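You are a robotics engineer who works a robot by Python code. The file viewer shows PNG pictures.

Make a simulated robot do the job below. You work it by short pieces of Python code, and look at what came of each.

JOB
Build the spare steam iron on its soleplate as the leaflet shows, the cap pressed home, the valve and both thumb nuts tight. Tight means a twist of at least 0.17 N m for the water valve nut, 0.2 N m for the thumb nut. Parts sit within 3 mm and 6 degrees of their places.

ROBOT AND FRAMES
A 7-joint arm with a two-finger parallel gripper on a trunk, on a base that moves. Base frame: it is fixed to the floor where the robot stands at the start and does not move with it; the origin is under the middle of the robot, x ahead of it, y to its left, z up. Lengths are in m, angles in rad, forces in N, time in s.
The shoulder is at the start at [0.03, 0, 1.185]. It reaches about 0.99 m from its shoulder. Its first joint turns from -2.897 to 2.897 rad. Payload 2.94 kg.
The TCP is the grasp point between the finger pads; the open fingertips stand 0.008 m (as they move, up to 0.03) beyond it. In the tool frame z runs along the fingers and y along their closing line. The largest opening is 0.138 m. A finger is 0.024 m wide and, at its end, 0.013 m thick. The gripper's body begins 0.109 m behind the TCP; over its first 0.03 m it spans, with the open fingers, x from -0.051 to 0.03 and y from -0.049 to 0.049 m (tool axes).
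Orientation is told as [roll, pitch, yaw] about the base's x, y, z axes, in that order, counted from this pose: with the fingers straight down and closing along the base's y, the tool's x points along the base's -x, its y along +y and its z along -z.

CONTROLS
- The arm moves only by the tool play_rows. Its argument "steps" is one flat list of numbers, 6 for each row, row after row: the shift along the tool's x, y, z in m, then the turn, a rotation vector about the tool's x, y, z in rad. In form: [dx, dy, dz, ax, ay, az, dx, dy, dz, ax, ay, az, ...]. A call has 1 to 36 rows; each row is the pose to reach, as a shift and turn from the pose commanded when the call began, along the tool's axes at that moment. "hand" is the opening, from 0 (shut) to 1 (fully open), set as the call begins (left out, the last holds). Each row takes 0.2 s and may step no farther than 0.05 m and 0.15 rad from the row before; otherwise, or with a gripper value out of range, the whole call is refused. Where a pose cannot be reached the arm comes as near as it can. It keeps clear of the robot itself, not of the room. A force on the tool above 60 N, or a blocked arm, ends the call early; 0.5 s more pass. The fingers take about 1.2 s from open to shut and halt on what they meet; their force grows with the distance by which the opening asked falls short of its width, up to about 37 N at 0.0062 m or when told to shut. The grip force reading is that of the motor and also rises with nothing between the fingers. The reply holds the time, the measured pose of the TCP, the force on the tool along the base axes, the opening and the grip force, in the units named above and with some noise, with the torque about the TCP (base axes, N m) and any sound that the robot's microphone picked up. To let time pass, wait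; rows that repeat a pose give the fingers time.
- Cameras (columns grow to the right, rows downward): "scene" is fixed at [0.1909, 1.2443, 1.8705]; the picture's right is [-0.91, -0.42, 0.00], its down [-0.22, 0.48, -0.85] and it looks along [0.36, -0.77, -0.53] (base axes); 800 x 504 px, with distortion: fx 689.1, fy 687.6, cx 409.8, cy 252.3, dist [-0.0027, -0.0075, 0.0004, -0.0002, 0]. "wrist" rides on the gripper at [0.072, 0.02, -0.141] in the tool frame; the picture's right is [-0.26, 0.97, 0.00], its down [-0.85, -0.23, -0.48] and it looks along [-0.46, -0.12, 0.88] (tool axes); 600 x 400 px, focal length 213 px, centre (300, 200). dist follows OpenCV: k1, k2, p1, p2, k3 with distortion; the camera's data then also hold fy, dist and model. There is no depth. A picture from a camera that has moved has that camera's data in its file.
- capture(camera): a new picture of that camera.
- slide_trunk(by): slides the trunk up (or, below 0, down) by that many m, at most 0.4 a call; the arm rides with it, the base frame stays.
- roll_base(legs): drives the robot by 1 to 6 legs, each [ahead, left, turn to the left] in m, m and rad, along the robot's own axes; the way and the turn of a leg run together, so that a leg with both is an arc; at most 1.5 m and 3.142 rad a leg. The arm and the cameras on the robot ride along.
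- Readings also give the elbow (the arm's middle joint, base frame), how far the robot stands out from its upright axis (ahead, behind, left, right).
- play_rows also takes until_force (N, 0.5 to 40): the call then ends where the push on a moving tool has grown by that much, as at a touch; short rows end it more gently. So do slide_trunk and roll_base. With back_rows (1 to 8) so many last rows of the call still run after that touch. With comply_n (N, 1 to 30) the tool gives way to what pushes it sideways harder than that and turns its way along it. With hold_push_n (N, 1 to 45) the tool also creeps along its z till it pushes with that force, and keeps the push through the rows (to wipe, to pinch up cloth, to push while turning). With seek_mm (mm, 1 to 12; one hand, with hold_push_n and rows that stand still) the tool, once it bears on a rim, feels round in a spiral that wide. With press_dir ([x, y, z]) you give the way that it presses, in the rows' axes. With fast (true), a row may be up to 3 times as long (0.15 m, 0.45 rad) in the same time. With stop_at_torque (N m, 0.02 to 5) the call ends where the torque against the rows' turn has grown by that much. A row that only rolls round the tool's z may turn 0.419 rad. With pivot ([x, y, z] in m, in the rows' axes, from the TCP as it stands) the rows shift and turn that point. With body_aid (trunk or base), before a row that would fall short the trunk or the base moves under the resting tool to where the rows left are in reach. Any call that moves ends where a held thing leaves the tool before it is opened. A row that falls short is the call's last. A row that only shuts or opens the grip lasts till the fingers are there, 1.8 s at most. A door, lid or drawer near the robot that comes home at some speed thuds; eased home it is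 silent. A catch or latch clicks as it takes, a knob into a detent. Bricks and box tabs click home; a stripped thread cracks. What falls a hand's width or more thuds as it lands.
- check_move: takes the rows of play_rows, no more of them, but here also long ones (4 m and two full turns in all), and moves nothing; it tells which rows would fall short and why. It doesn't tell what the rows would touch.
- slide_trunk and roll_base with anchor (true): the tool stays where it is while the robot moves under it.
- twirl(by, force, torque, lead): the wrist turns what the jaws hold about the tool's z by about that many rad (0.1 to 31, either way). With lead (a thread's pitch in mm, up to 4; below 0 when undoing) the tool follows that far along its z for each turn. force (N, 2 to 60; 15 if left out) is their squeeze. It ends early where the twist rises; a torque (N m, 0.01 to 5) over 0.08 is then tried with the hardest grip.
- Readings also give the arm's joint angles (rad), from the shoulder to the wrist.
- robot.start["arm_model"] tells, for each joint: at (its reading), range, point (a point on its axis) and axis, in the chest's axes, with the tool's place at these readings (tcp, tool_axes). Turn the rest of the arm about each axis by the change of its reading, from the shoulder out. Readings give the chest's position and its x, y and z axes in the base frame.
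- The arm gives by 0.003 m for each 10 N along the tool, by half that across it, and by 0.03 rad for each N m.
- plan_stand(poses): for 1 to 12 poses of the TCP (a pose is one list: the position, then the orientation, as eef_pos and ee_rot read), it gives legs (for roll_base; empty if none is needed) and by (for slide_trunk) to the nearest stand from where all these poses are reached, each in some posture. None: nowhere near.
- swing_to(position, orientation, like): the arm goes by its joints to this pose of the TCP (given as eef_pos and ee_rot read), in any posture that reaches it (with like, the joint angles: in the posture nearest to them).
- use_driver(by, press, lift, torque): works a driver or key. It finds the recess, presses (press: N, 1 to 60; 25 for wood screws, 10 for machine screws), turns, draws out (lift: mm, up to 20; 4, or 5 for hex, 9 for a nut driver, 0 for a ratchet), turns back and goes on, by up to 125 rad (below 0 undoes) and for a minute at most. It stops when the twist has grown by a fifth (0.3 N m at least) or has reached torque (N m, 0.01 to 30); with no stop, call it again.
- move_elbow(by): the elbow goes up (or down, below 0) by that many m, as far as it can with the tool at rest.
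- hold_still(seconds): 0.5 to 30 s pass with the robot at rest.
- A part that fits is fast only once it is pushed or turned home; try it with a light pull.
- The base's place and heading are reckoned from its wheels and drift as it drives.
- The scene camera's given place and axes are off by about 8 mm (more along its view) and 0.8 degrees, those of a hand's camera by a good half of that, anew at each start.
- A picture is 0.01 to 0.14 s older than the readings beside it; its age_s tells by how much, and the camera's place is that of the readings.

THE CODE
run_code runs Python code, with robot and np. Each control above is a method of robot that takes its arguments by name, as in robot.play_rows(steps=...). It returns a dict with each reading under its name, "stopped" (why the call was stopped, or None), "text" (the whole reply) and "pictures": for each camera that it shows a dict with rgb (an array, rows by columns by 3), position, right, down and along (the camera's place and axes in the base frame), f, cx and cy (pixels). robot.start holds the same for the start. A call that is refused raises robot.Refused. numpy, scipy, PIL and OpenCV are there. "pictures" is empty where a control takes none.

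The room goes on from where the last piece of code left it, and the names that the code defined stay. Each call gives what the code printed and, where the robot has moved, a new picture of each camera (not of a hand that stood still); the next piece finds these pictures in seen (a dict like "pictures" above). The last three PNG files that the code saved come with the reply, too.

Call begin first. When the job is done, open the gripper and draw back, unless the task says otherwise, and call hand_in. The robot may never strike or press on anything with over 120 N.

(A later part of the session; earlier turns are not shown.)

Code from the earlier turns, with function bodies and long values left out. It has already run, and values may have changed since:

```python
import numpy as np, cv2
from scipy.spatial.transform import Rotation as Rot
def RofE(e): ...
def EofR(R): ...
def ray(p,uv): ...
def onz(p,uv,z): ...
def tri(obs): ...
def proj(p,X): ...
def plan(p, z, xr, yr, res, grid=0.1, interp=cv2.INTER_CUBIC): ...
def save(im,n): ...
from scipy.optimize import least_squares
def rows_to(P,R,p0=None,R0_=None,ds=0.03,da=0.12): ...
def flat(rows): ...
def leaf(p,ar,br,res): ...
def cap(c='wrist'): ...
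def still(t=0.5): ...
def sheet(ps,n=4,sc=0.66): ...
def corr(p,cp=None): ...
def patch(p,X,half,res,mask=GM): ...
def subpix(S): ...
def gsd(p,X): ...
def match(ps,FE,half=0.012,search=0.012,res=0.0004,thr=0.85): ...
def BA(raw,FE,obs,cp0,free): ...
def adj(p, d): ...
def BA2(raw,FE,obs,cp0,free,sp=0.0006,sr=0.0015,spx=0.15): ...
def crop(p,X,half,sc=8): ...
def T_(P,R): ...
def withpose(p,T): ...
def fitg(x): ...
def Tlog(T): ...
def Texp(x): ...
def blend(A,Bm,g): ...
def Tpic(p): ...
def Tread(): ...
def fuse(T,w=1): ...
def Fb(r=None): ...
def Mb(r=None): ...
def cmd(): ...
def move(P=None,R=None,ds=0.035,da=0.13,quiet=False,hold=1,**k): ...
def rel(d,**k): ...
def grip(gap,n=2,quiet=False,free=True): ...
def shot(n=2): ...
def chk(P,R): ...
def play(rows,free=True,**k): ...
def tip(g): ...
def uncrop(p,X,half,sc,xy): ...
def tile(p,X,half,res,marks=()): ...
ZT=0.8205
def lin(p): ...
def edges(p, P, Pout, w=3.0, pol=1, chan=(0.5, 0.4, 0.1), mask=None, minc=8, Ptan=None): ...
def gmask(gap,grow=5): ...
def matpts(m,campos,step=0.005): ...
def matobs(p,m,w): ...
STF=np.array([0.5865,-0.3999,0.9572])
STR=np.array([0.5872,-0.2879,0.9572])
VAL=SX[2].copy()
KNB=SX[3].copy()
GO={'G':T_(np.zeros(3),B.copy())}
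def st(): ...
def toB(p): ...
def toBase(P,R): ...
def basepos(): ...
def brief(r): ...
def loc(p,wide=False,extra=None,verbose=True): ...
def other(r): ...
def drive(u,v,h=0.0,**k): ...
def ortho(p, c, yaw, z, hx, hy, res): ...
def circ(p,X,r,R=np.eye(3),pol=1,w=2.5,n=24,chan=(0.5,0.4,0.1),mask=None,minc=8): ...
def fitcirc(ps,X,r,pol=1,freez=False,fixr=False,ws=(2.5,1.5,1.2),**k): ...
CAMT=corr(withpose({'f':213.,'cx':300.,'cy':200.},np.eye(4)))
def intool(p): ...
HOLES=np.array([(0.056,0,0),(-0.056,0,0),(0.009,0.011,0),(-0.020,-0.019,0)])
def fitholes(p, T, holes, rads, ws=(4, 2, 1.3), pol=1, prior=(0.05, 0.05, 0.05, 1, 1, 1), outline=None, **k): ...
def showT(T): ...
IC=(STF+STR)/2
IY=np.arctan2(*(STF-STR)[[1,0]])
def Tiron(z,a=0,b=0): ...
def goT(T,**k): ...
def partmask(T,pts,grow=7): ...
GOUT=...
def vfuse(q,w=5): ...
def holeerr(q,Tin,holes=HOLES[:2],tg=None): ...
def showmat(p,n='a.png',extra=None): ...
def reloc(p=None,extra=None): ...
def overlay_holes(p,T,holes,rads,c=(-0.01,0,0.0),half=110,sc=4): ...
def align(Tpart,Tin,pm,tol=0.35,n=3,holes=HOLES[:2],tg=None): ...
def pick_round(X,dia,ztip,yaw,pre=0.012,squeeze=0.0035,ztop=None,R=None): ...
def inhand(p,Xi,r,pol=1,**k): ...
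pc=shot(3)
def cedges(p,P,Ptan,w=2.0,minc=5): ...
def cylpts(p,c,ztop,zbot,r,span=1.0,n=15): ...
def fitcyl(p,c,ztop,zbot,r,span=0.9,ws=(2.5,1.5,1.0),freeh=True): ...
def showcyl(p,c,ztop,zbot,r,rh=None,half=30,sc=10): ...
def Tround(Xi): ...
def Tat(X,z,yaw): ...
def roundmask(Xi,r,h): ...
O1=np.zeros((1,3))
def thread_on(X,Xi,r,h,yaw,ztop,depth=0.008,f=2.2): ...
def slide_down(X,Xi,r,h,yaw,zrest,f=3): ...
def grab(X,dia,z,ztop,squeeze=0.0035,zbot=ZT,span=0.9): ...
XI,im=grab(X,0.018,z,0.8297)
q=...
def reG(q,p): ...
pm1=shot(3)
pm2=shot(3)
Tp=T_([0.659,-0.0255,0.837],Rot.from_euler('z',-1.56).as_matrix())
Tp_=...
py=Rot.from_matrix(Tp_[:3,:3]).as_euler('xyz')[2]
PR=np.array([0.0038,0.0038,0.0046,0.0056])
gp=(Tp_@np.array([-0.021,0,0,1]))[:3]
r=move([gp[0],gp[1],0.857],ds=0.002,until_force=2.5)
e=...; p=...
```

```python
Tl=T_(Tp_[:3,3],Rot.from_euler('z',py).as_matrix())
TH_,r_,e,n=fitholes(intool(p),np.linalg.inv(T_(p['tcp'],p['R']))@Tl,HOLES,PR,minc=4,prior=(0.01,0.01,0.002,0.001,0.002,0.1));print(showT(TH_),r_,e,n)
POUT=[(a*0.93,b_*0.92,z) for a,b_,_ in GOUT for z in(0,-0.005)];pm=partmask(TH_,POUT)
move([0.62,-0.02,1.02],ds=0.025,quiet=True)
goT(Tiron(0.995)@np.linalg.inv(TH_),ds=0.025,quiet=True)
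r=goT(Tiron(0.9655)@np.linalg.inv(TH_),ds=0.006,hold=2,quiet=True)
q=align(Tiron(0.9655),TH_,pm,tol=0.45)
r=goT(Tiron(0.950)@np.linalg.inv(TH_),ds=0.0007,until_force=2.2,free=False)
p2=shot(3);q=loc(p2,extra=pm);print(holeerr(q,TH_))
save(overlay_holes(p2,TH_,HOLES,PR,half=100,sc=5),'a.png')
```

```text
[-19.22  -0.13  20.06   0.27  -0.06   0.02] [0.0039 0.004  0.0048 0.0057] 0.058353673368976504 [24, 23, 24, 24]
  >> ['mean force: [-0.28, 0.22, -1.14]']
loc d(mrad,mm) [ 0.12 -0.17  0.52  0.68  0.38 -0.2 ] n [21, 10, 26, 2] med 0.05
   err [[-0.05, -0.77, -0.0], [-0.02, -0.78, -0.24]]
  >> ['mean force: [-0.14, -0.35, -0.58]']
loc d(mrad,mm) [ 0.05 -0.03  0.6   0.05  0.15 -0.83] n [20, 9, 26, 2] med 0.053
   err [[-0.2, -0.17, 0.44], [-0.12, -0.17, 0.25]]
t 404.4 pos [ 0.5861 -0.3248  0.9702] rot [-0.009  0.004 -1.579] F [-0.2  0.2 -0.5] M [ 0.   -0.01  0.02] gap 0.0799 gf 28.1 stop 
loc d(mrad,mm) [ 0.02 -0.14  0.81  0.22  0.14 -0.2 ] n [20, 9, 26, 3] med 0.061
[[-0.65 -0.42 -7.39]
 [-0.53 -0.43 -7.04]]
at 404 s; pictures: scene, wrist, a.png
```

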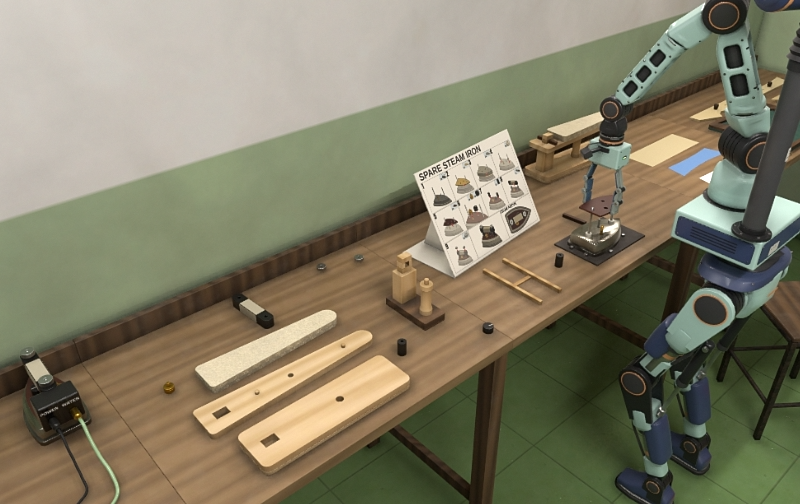

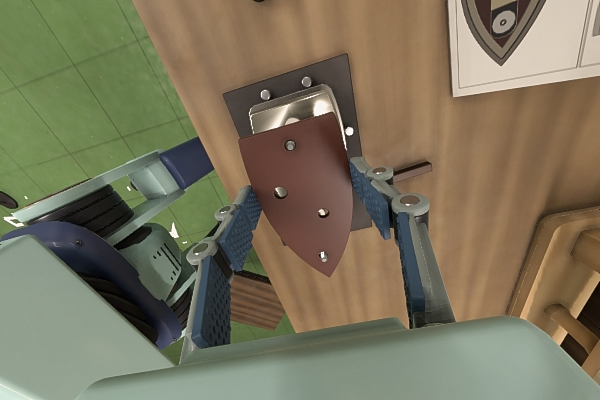

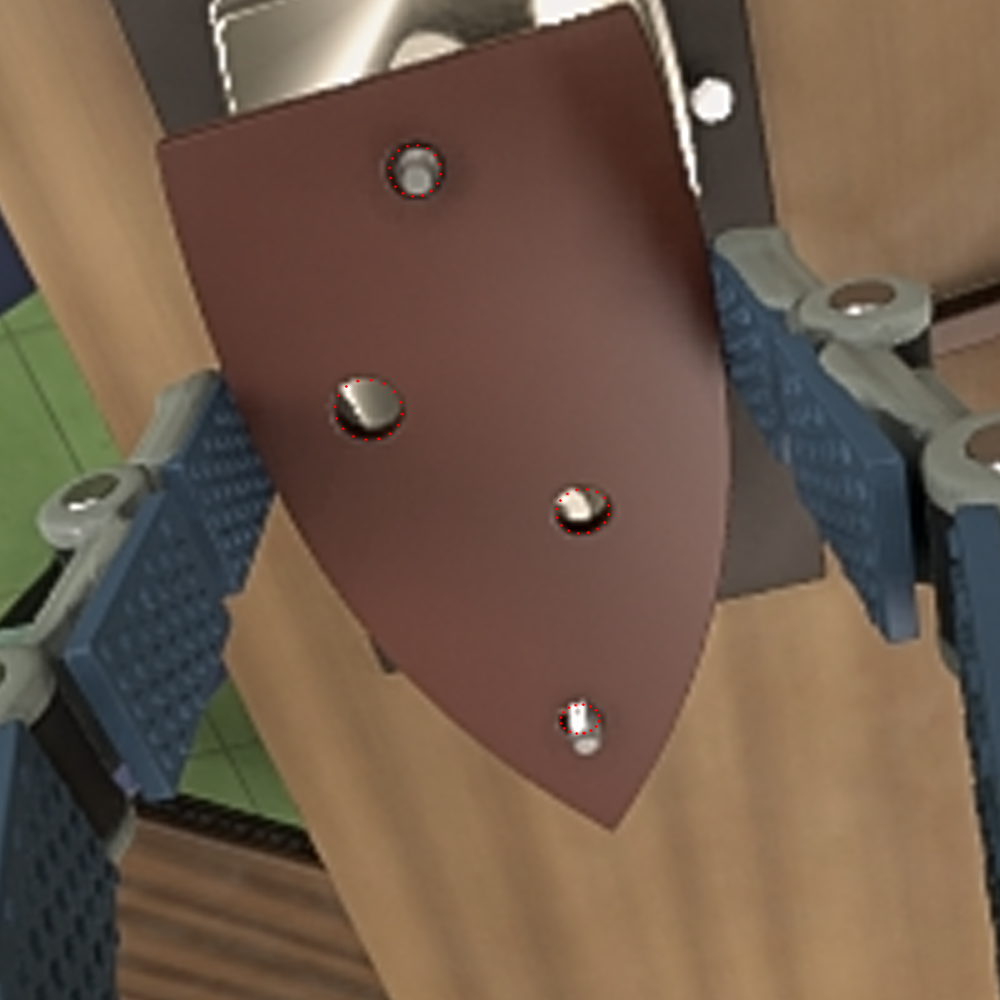

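```python
vfuse(q)
r=goT(Tiron(0.901)@np.linalg.inv(TH_),ds=0.003,until_force=2.5,free=False)
if not r['stopped']:
    q=align(Tiron(0.901),TH_,pm,tol=0.5,n=2)
    r=goT(Tiron(0.874)@np.linalg.inv(TH_),ds=0.001,until_force=3,free=False)
p2=shot(3);q=loc(p2,extra=pm);e=holeerr(q,TH_);print(e)
if e[:,2].max()<-76:
    grip(0.097,n=3)
    rel([0,0,0.11],ds=0.015,hold=2)
    grip(0.1382,n=2,quiet=True)
    q=loc(shot(3));vfuse(q)
    save(ortho(q,IC,IY,0.879,0.12,0.07,0.0003)[0],'b.png')
save(crop(intool(p2),[-0.02,0,0.02],110,4),'a.png')
```

```text
t 408.4 pos [ 0.5871 -0.3247  0.9214] rot [-0.003 -0.001 -1.579] F [-0.5  0.2 -1.3] M [-0.02 -0.02  0.03] gap 0.0799 gf 29.1 stop 
loc d(mrad,mm) [ 0.14 -0.1   1.47  0.53  0.32  0.12] n [16, 31, 26, 8] med 0.051
   err [[0.45, 0.27, 0.38], [0.43, 0.27, 0.17]]
t 413.8 pos [ 0.587  -0.3245  0.8988] rot [-0.003 -0.001 -1.579] F [0.5 0.  0.4] M [ 0.01  0.01 -0.01] gap 0.0799 gf 29.2 stop stopped in row 24: the force on the tool changed by as much as was ask
loc d(mrad,mm) [ 0.13  0.06  1.6  -0.1  -0.18  0.4 ] n [16, 30, 26, 13] med 0.054
[[  0.02   0.51 -77.17]
 [ -0.03   0.5  -77.36]]
  >> ['mean force: [0.21, 0.05, 0.04]']
t 414.7 pos [ 0.587  -0.3245  0.8988] rot [-0.003 -0.001 -1.579] F [-0.3 -0.1  0.6] M [-0.02  0.    0.03] gap 0.0973 gf 0.2 stop 
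  >> ['mean force: [-0.65, 0.14, 0.23]']
t 416.8 pos [ 0.5865 -0.3237  1.0094] rot [-0.003 -0.001 -1.579] F [0.1 0.1 0.6] M [ 0.01 -0.01 -0.02] gap 0.0973 gf 0.2 stop 
  >> ['mean force: [0.31, 0.08, -0.05]']
loc d(mrad,mm) [ 0.24 -0.13  1.87  0.34  0.12  0.26] n [44, 44, 26, 24] med 0.063
at 418 s; pictures: scene, wrist, b.png, a.png
```

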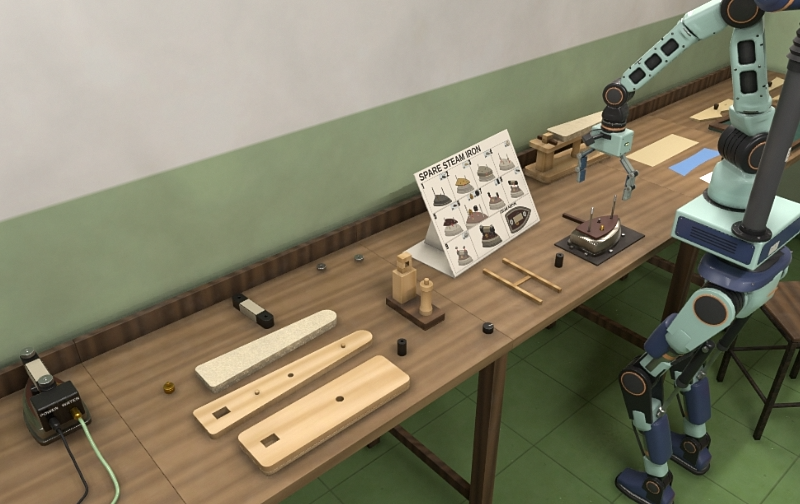

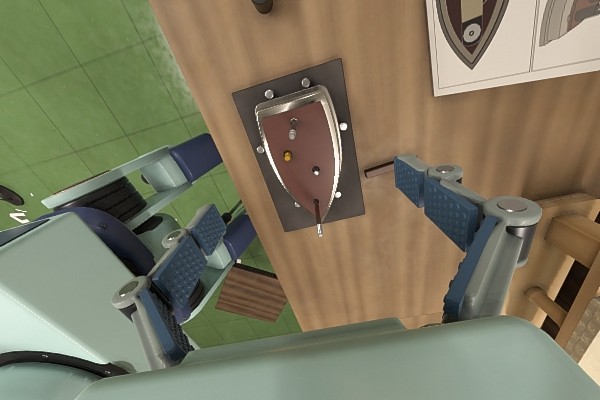

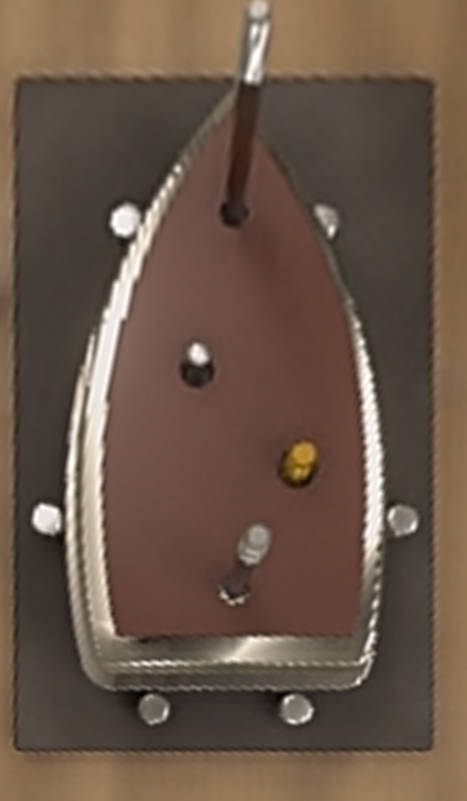

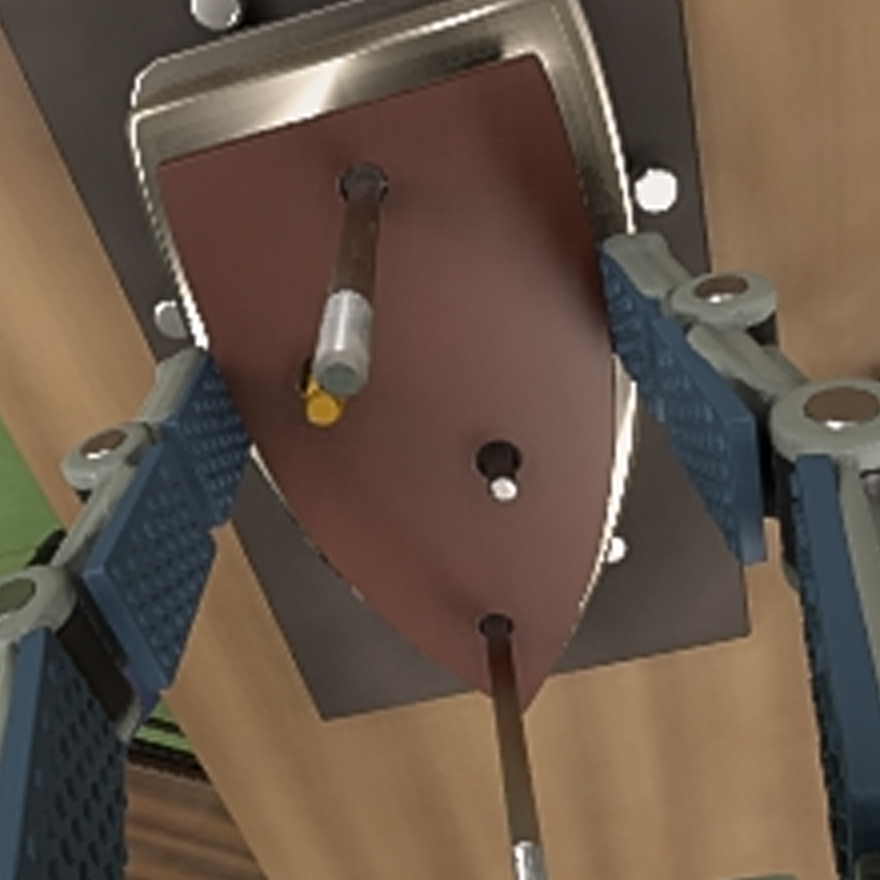

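```python
def onx(uv,x):
    o,d=ray(CAMT,uv);return o+d*(x-o[0])/d[0]
pf=pc
im=cv2.resize(pf['rgb'][150:350,200:450],None,fx=6,fy=6,interpolation=cv2.INTER_CUBIC).copy()
for y in np.arange(-0.06,0.061,0.01):
    u=(proj(CAMT,np.array([[0.012,y,0.03],[0.012,y,-0.09]]))-[200,150]+0.5)*6;cv2.line(im,tuple(u[0].astype(int)),tuple(u[1].astype(int)),(0,255,255),1)
for z in np.arange(-0.09,0.031,0.02):
    u=(proj(CAMT,np.array([[0.012,-0.06,z],[0.012,0.06,z]]))-[200,150]+0.5)*6;cv2.line(im,tuple(u[0].astype(int)),tuple(u[1].astype(int)),(255,255,0),1);cv2.putText(im,'%.2f'%z,tuple(((u[0]*0.25+u[1]*.75)).astype(int)),0,0.6,(255,255,0),2)
save(im,'a.png')
def home():
    b=basepos();move([b[0]+0.44,b[1],1.12],[0,0,0],quiet=True,ds=0.03,da=0.11)
home()
drive(0.14,-0.46);drive(0.14,0.68);drive(0.24,0.68)
grip(0.05,n=1,quiet=True)
move([0.80,0.85,1.0],[0,0,0],hold=2)
pv=shot(3)
save(plan(pv,0.835,(0.7,1.0),(0.7,1.0),0.0004,grid=0.05),'b.png')
```

```text
t 422.9 pos [ 0.5811 -0.4583  1.1225] rot [0.003 0.002 0.004] F [-0.5 -0.2 -0.2] M [ 0.02 -0.    0.01] gap 0.1379 gf 0.0 stop 
base [ 0.1393 -0.4608  1.1879 -0.0005] elbow [0.0719, -0.5008, 1.5369] q [-0.545, 0.194, -0.606, 1.93, 0.131, 1.058, -0.124] out [0.493, 0.283, 0.283, 0.283] trunk [-0.408, 0.045]
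drive took 1.4 for 0.118
t 432.9 pos [0.5802 0.6662 1.1208] rot [0.001 0.001 0.013] F [0.4 0.2 0.2] M [-0.03 -0.01  0.02] gap 0.1379 gf 0.0 stop 
base [0.1378 0.6605 1.1873 0.0057] elbow [0.5177, 0.5319, 1.5347] q [-0.545, 0.195, -0.606, 1.93, 0.131, 1.058, -0.122] out [0.494, 0.283, 0.283, 0.283] trunk [-0.408, 0.045]
drive took 10.0 for 1.141
t 434.4 pos [0.6804 0.6813 1.1204] rot [0.003 0.004 0.005] F [ 0.8 -1.3 -0.8] M [-0.01  0.02  0.01] gap 0.1379 gf 0.0 stop 
base [ 0.2383  0.6788  1.1883 -0.0006] elbow [0.615, 0.5069, 1.5352] q [-0.545, 0.195, -0.606, 1.93, 0.131, 1.058, -0.124] out [0.494, 0.283, 0.283, 0.283] trunk [-0.408, 0.045]
drive took 1.5 for 0.104
  >> ['mean force: [0.1, -0.04, 0.21]']
  >> ['mean force: [0.7, 0.27, -0.3]']
t 437.5 pos [0.8005 0.851  0.9995] rot [-0.001  0.001 -0.003] F [-0.6  0.3  0.5] M [-0.01 -0.01  0.  ] gap 0.0502 gf 0.1 stop
at 437 s; pictures: scene, wrist, a.png, b.png
```

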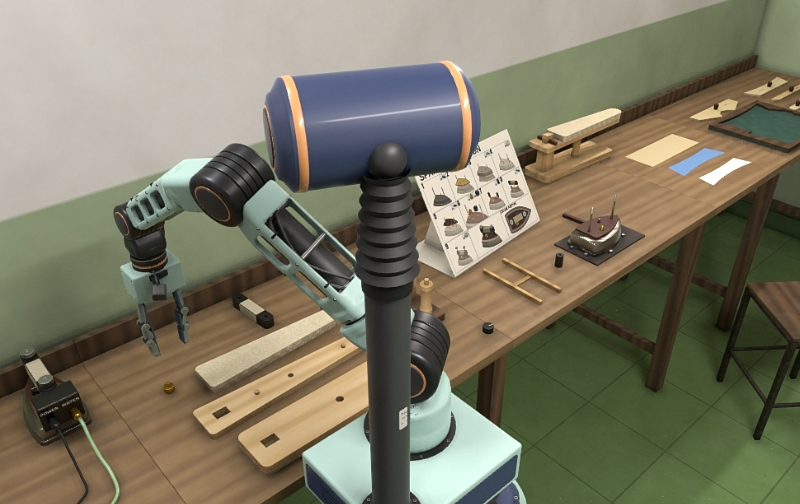

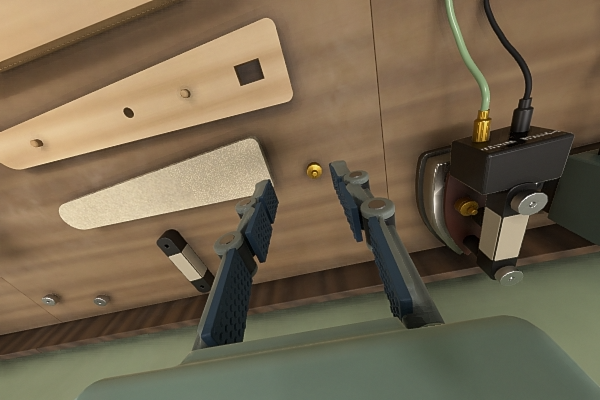

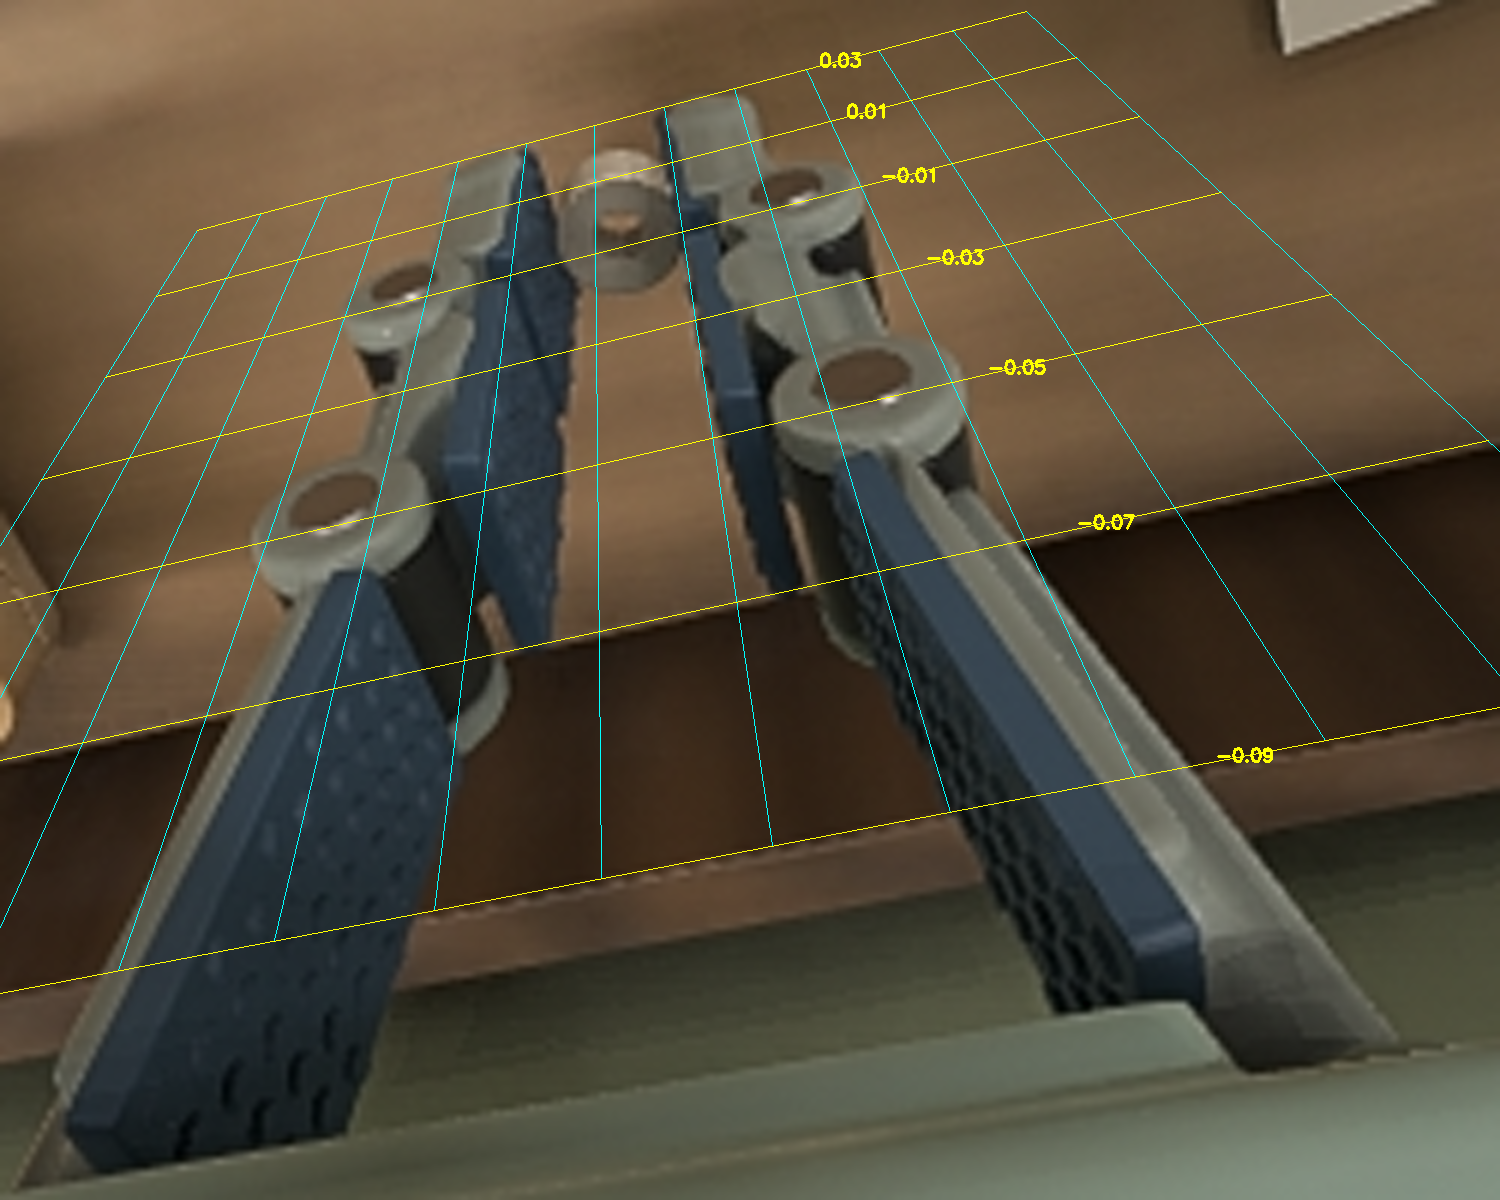

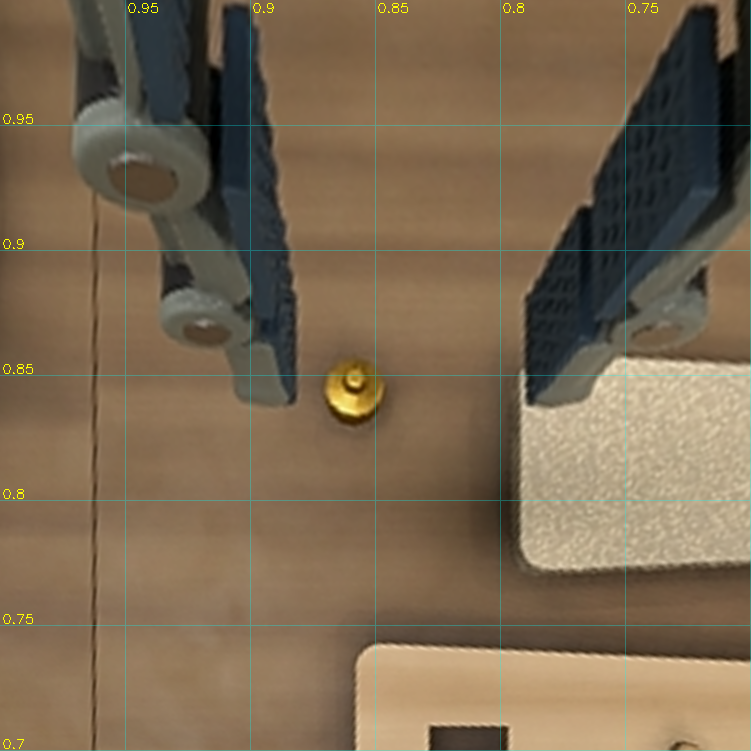

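```python
grip(0.06,n=1,quiet=True)
move([0.80,0.87,0.90],[0,-0.45,0],hold=2,quiet=True);pv1=shot(3)
move([0.843,0.859,0.89],[0,0,0],hold=2,quiet=True);pv2=shot(3)
X=np.array([0.8425,0.859,0.835])
ims=[]
for p in (pv1,pv2):
    o=fitcyl(p,X,0.836,ZT,0.0112,span=1.5,ws=(4,2,1.2));print(o);ims.append(showcyl(p,o[0],0.836+o[0][2],ZT-o[0][2],0.0112,half=30,sc=14))
save(np.hstack(ims),'a.png')
```

```text
>> ['mean force: [-0.12, 0.02, 0.42]']
  >> ['mean force: [0.25, 0.17, -0.52]']
  >> ['mean force: [0.31, 0.33, 0.15]']
(array([ 0.8471,  0.8576, -0.0015]), 0.107, 29)
(array([ 0.8447,  0.8581, -0.0062]), 0.222, 16)
at 441 s; pictures: scene, wrist, a.png
```

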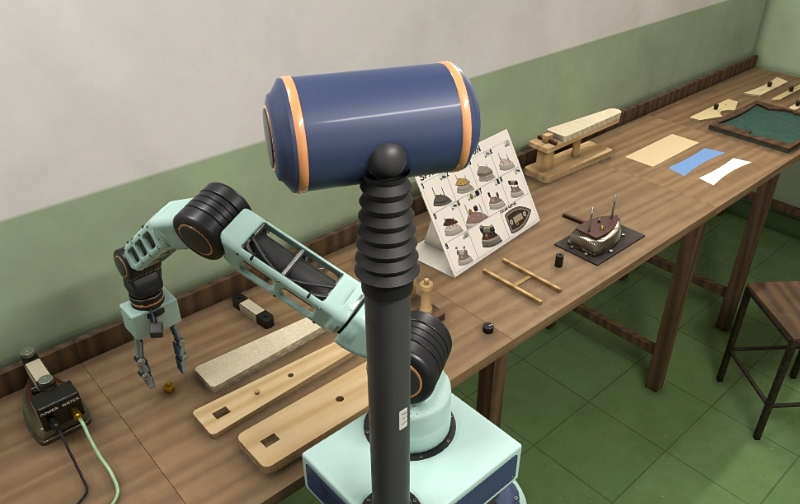

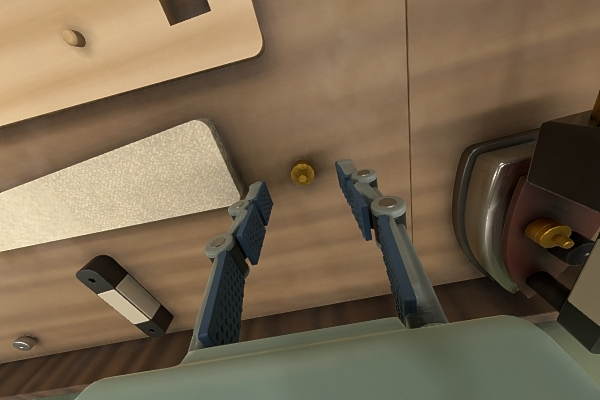

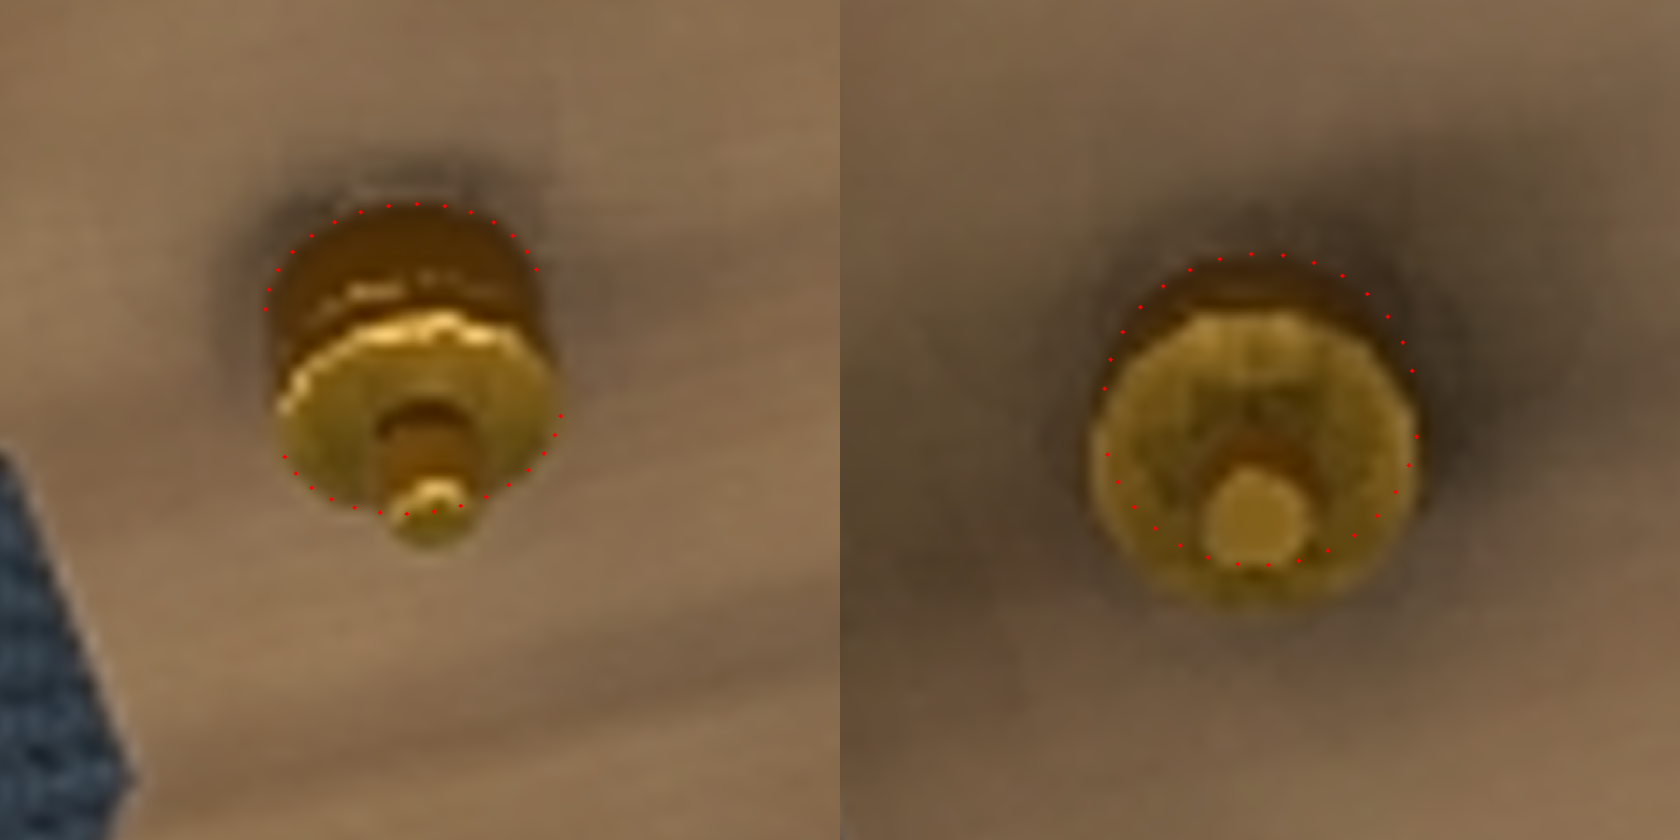

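```python
def fitcyl2(ps,c,ztop,zbot,r,span=1.5,ws=(4,2,1.2)):
    x=np.r_[c[0],c[1],ztop,r]
    for w in ws:
        ob=[cedges(p,*cylpts(p,x,x[2],zbot,x[3],span),w) for p in ps]
        f=lambda y:np.concatenate([((proj(p,cylpts(p,y,y[2],zbot,y[3],span)[0])-uv)*n).sum(1)[ok] for p,(uv,n,ok) in zip(ps,ob)])
        s_=least_squares(f,x,loss='cauchy',f_scale=0.4,x_scale=0.001);x=s_.x
    return x,round(float(np.median(np.abs(s_.fun))),3),len(s_.fun)
for p in (pv1,pv2):print(fitcyl2([p],[0.8465,0.858],0.8355,ZT,0.0112))
o=fitcyl2([pv1,pv2],[0.8465,0.858],0.8355,ZT,0.0112);print(o)
X=o[0];VH=X[2]-ZT;VD=2*X[3]
g,z=pick_round(X,0.0225,ZT+0.0025,0,ztop=0.84,pre=0.014)
pa=shot(3);o=fitcyl2([pa],X,X[2],ZT,X[3],span=1.3,ws=(3,2,1.2));print(o)
save(showcyl(pa,o[0],o[0][2],ZT,o[0][3],half=30,sc=14),'a.png');print(cmd()[0],pa['tcp'])
```

```text
(array([0.8483, 0.8574, 0.8338, 0.011 ]), 0.084, 29)
(array([0.8518, 0.8559, 0.8191, 0.0123]), 0.081, 30)
(array([0.8473, 0.8574, 0.835 , 0.0105]), 0.267, 49)
  >> ['mean force: [-0.06, 0.21, 0.33]']
  >> ['mean force: [-0.02, -0.42, 0.19]']
(array([0.847 , 0.8583, 0.8332, 0.0113]), 0.125, 28)
[0.8475 0.8575 0.8759] [0.8488 0.8572 0.8759]
at 443 s; pictures: scene, wrist, a.png
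```

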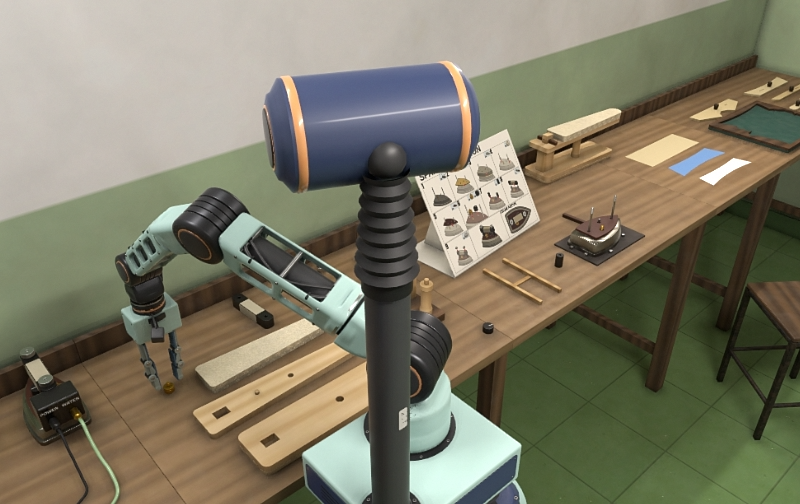

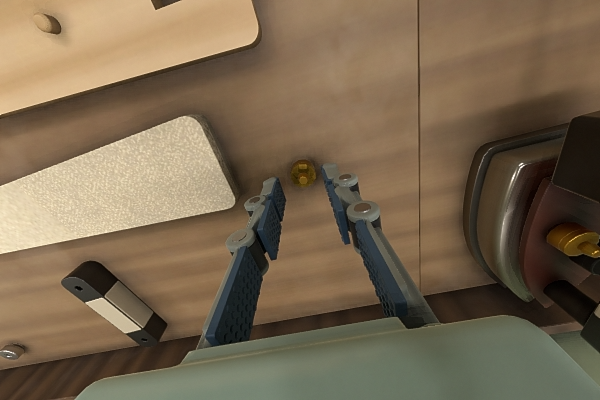

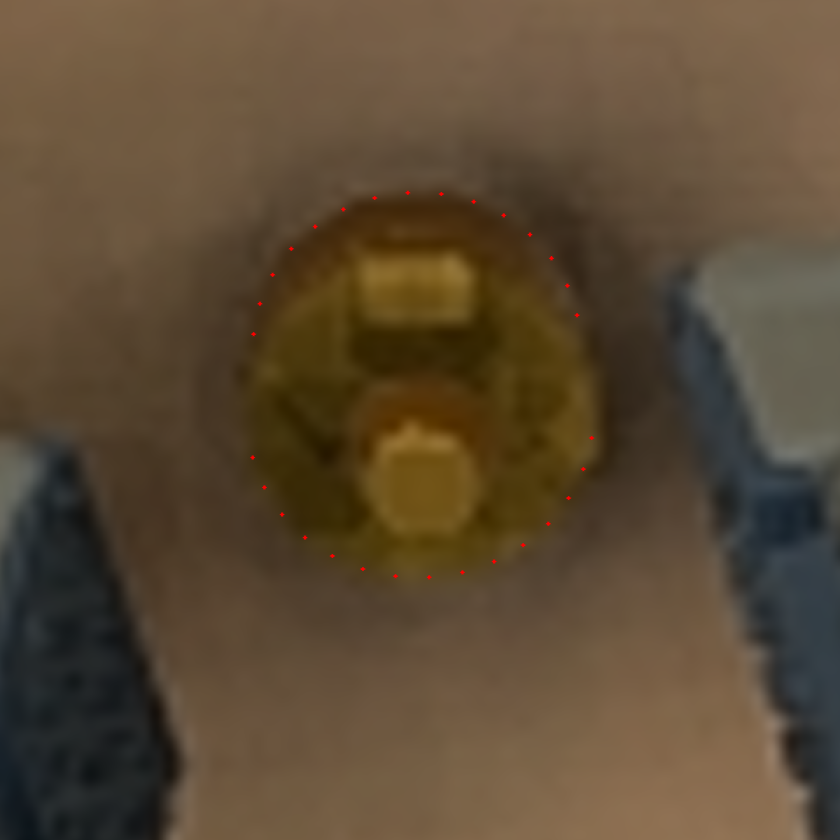

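```python
def center_on(ztop,r,z,span=1.0,tol=0.0004,n=3,zbot=ZT,x0=(0,0)):
    for i in range(n):
        pb=shot(3);zt=0.5*(pb['tcp'][2]+cmd()[0][2])
        o=fitcyl(intool(pb),x0,zt-ztop,zt-zbot,r,span=span,ws=(3,1.5,1));print('offset',o,round(zt,4))
        if np.abs(o[0][:2]).max()<tol or i==n-1: return o[0],pb
        d=cmd()[1]@np.r_[o[0][:2],0];move([cmd()[0][0]+d[0],cmd()[0][1]+d[1],z],quiet=True,hold=2,free=False);x0=(0,0)
P=cmd()[0]+np.array([-0.0018,0.0011,0])
r=move([P[0],P[1],z],ds=0.003,until_force=3,free=False)
o,pb=center_on(0.8342,0.0112,z,span=1.2)
grip(0.0175,n=4)
pb=shot(3);zt=0.5*(pb['tcp'][2]+cmd()[0][2])
o=fitcyl(intool(pb),[0,0],zt-0.8342,zt-ZT,0.0112);print(o,zt)
rel([0,0,0.04],ds=0.006,hold=2)
pc=shot(3);o=fitcyl(intool(pc),o[0],zt-0.8342,zt-ZT,0.0112);print(o)
XI=np.array([o[0][0],o[0][1],zt-ZT])
save(np.hstack([showcyl(intool(x),o[0],zt-0.8342,zt-ZT,0.0112,half=30,sc=14) for x in (pb,pc)]),'a.png')
```

```text
t 444.7 pos [0.8461 0.8585 0.8518] rot [0.002 0.001 0.   ] F [ 0.5 -0.2  0.1] M [-0.   -0.02 -0.01] gap 0.0359 gf 0.0 stop 
offset (array([0.0009, 0.0001, 0.0007]), 0.176, 27) 0.852
  >> ['mean force: [0.11, 0.29, 0.6]']
offset (array([-0.001 , -0.    ,  0.0007]), 0.143, 29) 0.8527
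  >> ['mean force: [0.2, 0.35, 0.06]']
offset (array([ 0.    , -0.0008,  0.0006]), 0.149, 29) 0.8527
  >> ['mean force: [-0.06, -0.2, 0.18]']
t 447.7 pos [0.8458 0.8577 0.8528] rot [0.001 0.001 0.   ] F [-0.1  0.3 -0.3] M [0.01 0.02 0.02] gap 0.0228 gf 22.4 stop 
(array([-0.0002, -0.0003,  0.0004]), 0.16, 30) 0.852661340680728
  >> ['mean force: [0.13, 0.18, -0.28]']
t 449.6 pos [0.8461 0.8584 0.8923] rot [ 0.001 -0.001  0.   ] F [-0.1  0.6 -0.8] M [-0.01 -0.    0.  ] gap 0.0228 gf 21.9 stop 
(array([-0.0002, -0.0004,  0.0003]), 0.111, 29)
at 450 s; pictures: scene, wrist, a.png
```

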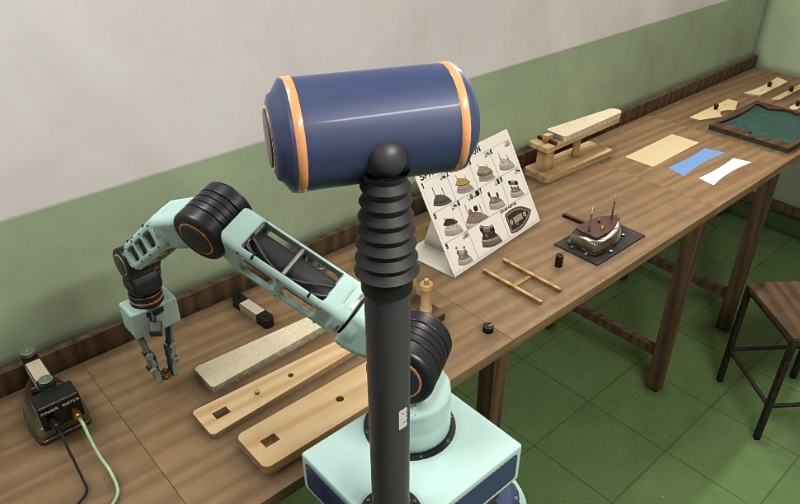

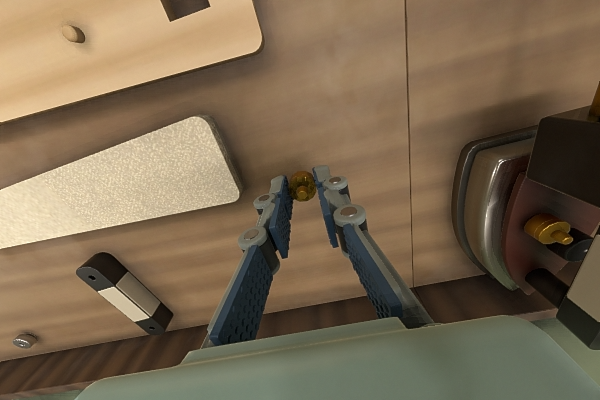

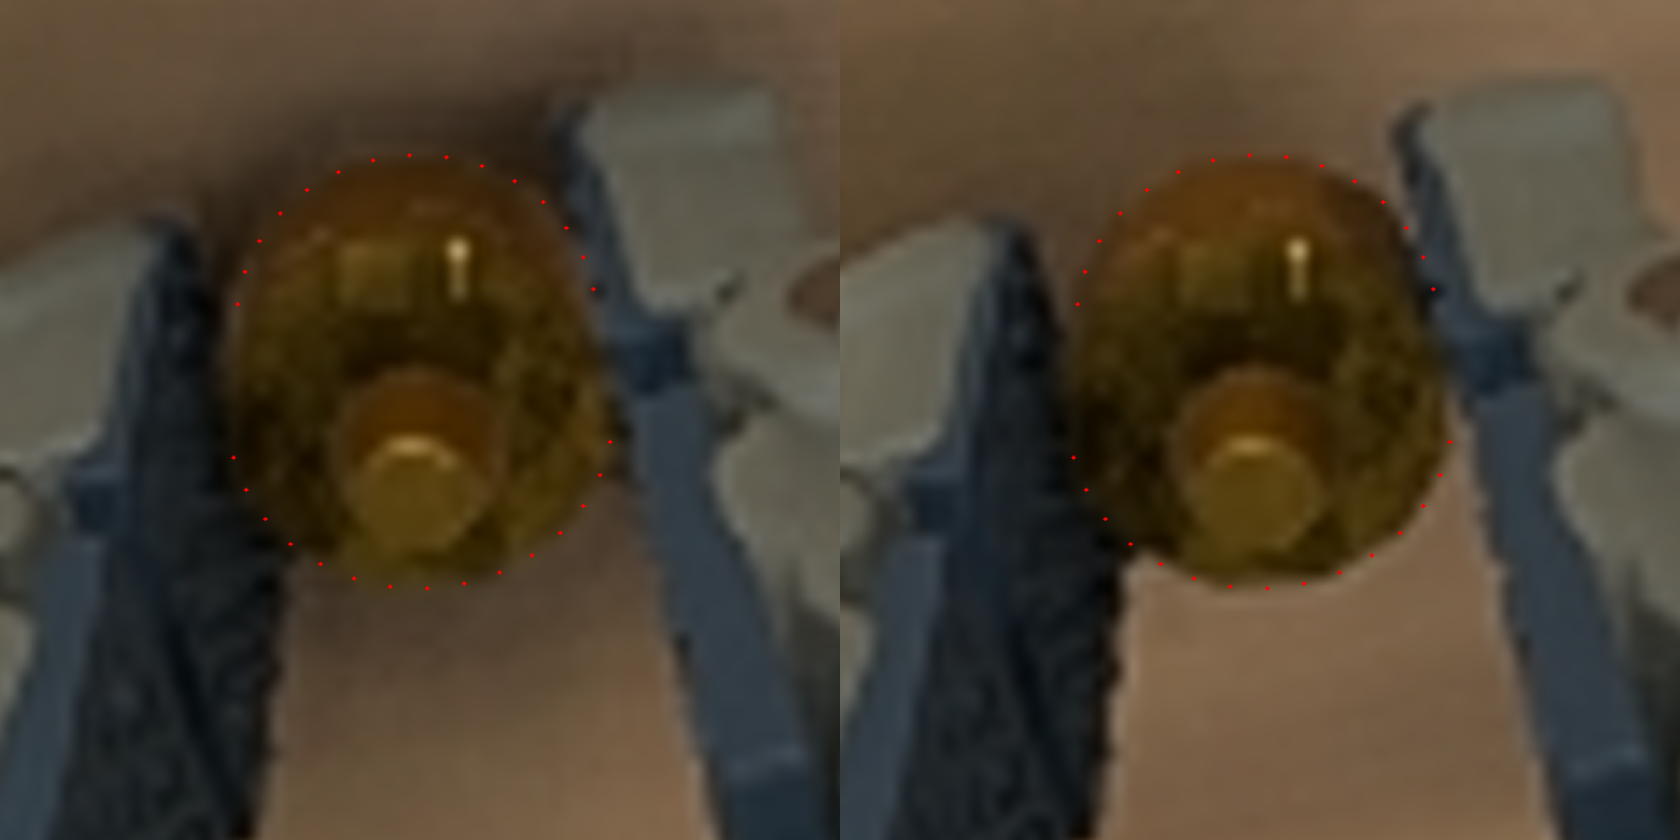

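```python
XI=np.array([-0.0002,-0.0002,0.0322])
rel([-0.02,-0.02,0.13],ds=0.025,quiet=True)
home()
drive(0.14,0.68);drive(0.15,-0.38)
move([0.585,-0.345,1.03],[0,0,0],hold=2)
pm=roundmask(XI,0.012,0.026)
q=reloc(None,pm);q=reloc(None,pm);showmat(q)
move([0.575,-0.33,1.02],[0,0,1.08],hold=2,quiet=True)
q=loc(shot(3),extra=pm);vfuse(q)
save(np.hstack([tile(q,X,0.012,0.0001,[(0,0,r_,(255,0,0))]) for X,r_ in((STF,.0025),(STR,.0025),(VAL,.004),(KNB,.0025))]),'b.png')
```

```text
t 454.9 pos [0.5827 0.6799 1.1192] rot [0.001 0.001 0.001] F [ 0.9  0.2 -1.3] M [0.01 0.01 0.01] gap 0.0228 gf 22.1 stop 
base [0.1412 0.6795 1.1889 0.    ] elbow [0.5214, 0.5433, 1.5385] q [-0.48, 0.185, -0.529, 1.936, 0.108, 1.051, -0.098] out [0.492, 0.283, 0.283, 0.283] trunk [-0.408, 0.045]
drive took 1.4 for 0.099
t 464.2 pos [ 0.5853 -0.3617  1.1204] rot [0.001 0.    0.005] F [-0.7 -0.5 -0.8] M [ 0.03 -0.03  0.01] gap 0.0228 gf 22.4 stop 
base [ 0.1442 -0.3629  1.1883  0.0016] elbow [0.1138, -0.4152, 1.5381] q [-0.48, 0.185, -0.529, 1.936, 0.108, 1.051, -0.098] out [0.492, 0.283, 0.283, 0.283] trunk [-0.408, 0.045]
drive took 9.3 for 1.06
  >> ['mean force: [0.32, -0.29, -1.14]']
t 465.5 pos [ 0.5856 -0.3427  1.0309] rot [ 0.     0.003 -0.007] F [ 0.5  0.1 -0.9] M [-0.01 -0.04  0.01] gap 0.0228 gf 22.5 stop 
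loc d(mrad,mm) [-0.14  0.04 -0.3   3.49 -5.09 -0.25] n [10, 44, 26, 26] med 0.061
loc d(mrad,mm) [-0.14  0.05 -0.04  0.01  0.01 -0.26] n [10, 44, 26, 26] med 0.065
  >> ['mean force: [0.15, -0.21, -0.85]']
loc d(mrad,mm) [-0.1  -0.06 -0.9   0.12 -1.2   0.05] n [24, 44, 7, 26] med 0.038
at 468 s; pictures: scene, wrist, a.png, b.png
```

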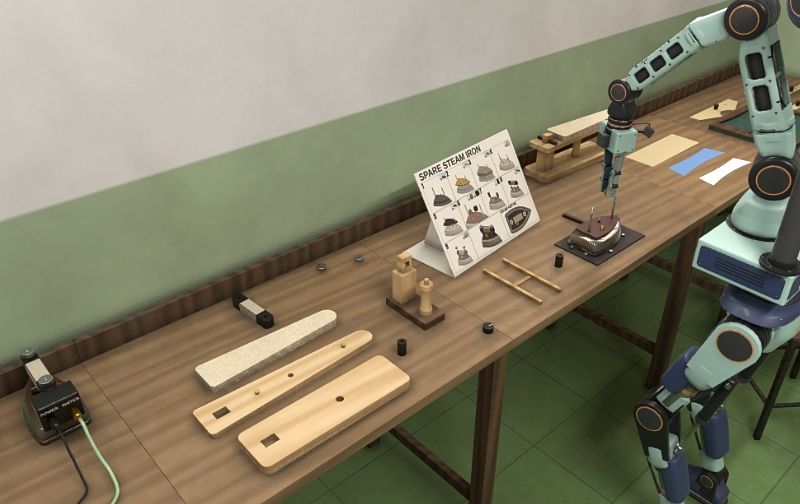

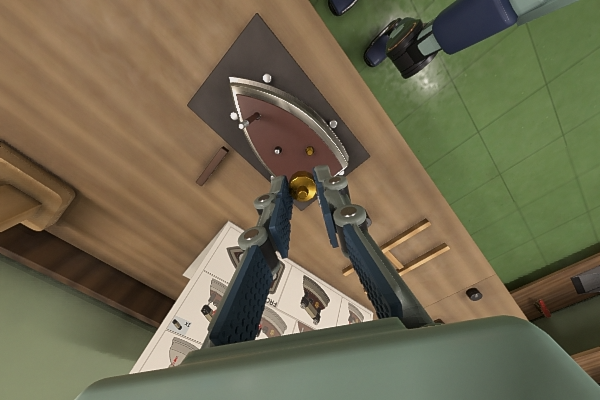

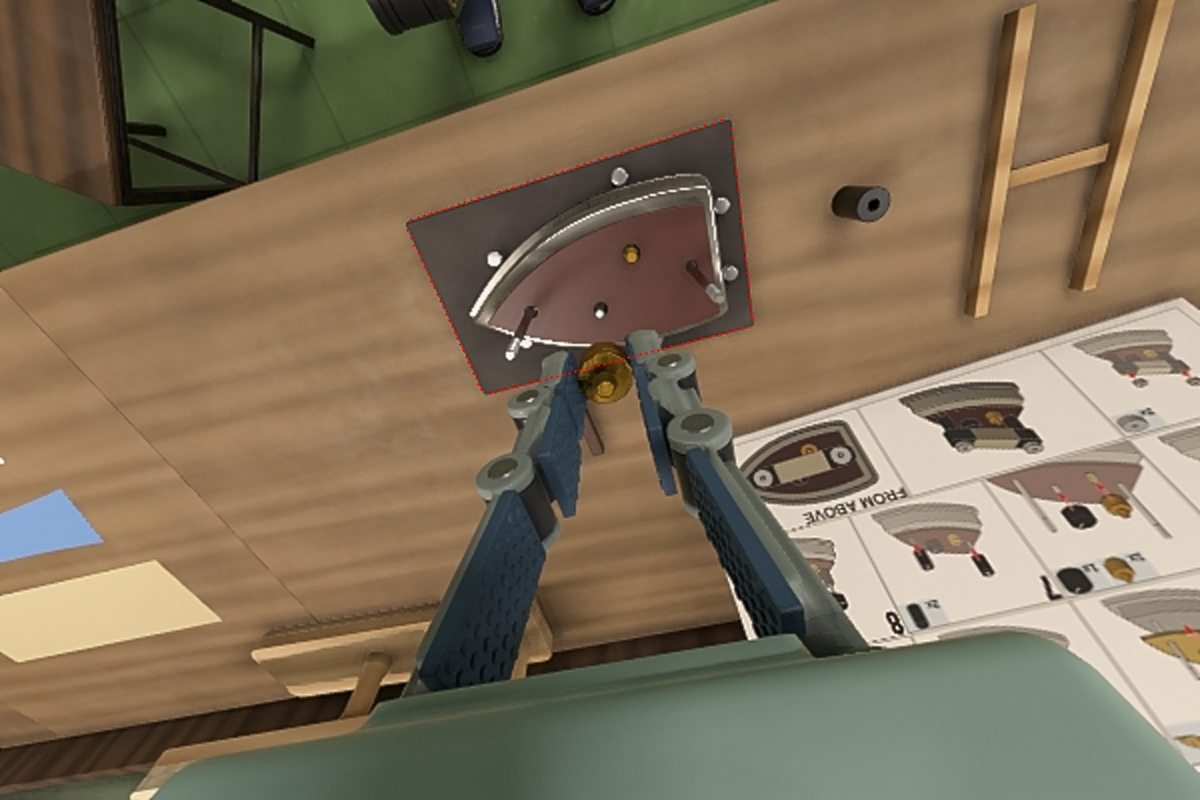

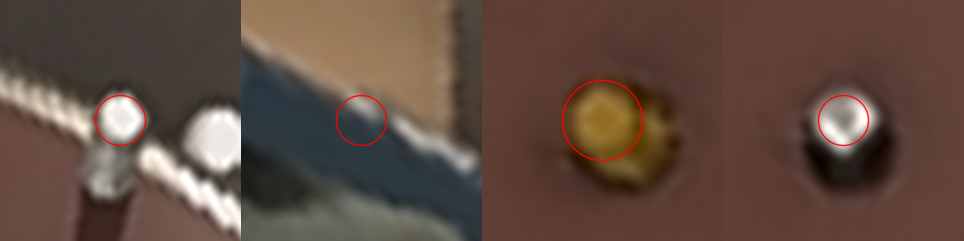

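```python
Tin=Tround(XI);Ti=np.linalg.inv(Tin)
goT(Tat(VAL,0.975,1.08)@Ti,quiet=True,ds=0.01)
r=goT(Tat(VAL,0.8965,1.08)@Ti,ds=0.004,until_force=3)
r=goT(Tat(VAL,0.8965,1.95)@Ti,da=0.07,until_force=3)
q=align(Tat(VAL,0.8965,1.95),Tin,pm,holes=O1,tol=0.3,n=4)
r=goT(Tat(VAL,0.879,1.95)@Ti,ds=0.0006,until_force=2.5,free=False)
p=shot(3);q=loc(p,extra=pm);print(holeerr(q,Tin,O1,[VAL]))
save(crop(intool(p),XI,60,7),'a.png')
```

```text
t 473.1 pos [ 0.5675 -0.3237  0.9286] rot [-0.001 -0.002  1.078] F [-0.7  0.4 -1.1] M [ 0.02 -0.04  0.01] gap 0.0228 gf 22.3 stop 
t 476.1 pos [ 0.5671 -0.3236  0.9287] rot [-0.001 -0.     1.949] F [-0.1  0.7 -0.4] M [-0.   -0.02 -0.01] gap 0.0228 gf 22.4 stop 
loc d(mrad,mm) [-0.07  0.03 -0.86 -0.68 -1.44  0.12] n [39, 27, 6, 0] med 0.113
   err [[-0.84, -0.95, -0.34]]
  >> ['mean force: [-0.32, -0.1, -0.3]']
loc d(mrad,mm) [-0.08 -0.13 -0.31  0.24 -0.78 -0.68] n [39, 28, 6, 0] med 0.081
   err [[-0.41, -0.38, 0.02]]
  >> ['mean force: [0.32, 0.24, -0.49]']
loc d(mrad,mm) [-0.04  0.05 -0.6  -0.49 -1.49 -0.22] n [39, 28, 7, 0] med 0.106
   err [[-0.13, -0.29, 0.12]]
t 482.4 pos [ 0.5669 -0.3224  0.9175] rot [ 0.002 -0.002  1.946] F [-2.   0.2 -0.5] M [ 0.02  0.02 -0.02] gap 0.0228 gf 22.2 stop stopped in row 21: the force on the tool changed by as much as was ask
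loc d(mrad,mm) [-0.13 -0.17 -0.63  0.45 -1.06 -0.01] n [38, 28, 5, 0] med 0.101
[[-0.41  0.81 -7.14]]
at 482 s; pictures: scene, wrist, a.png
```

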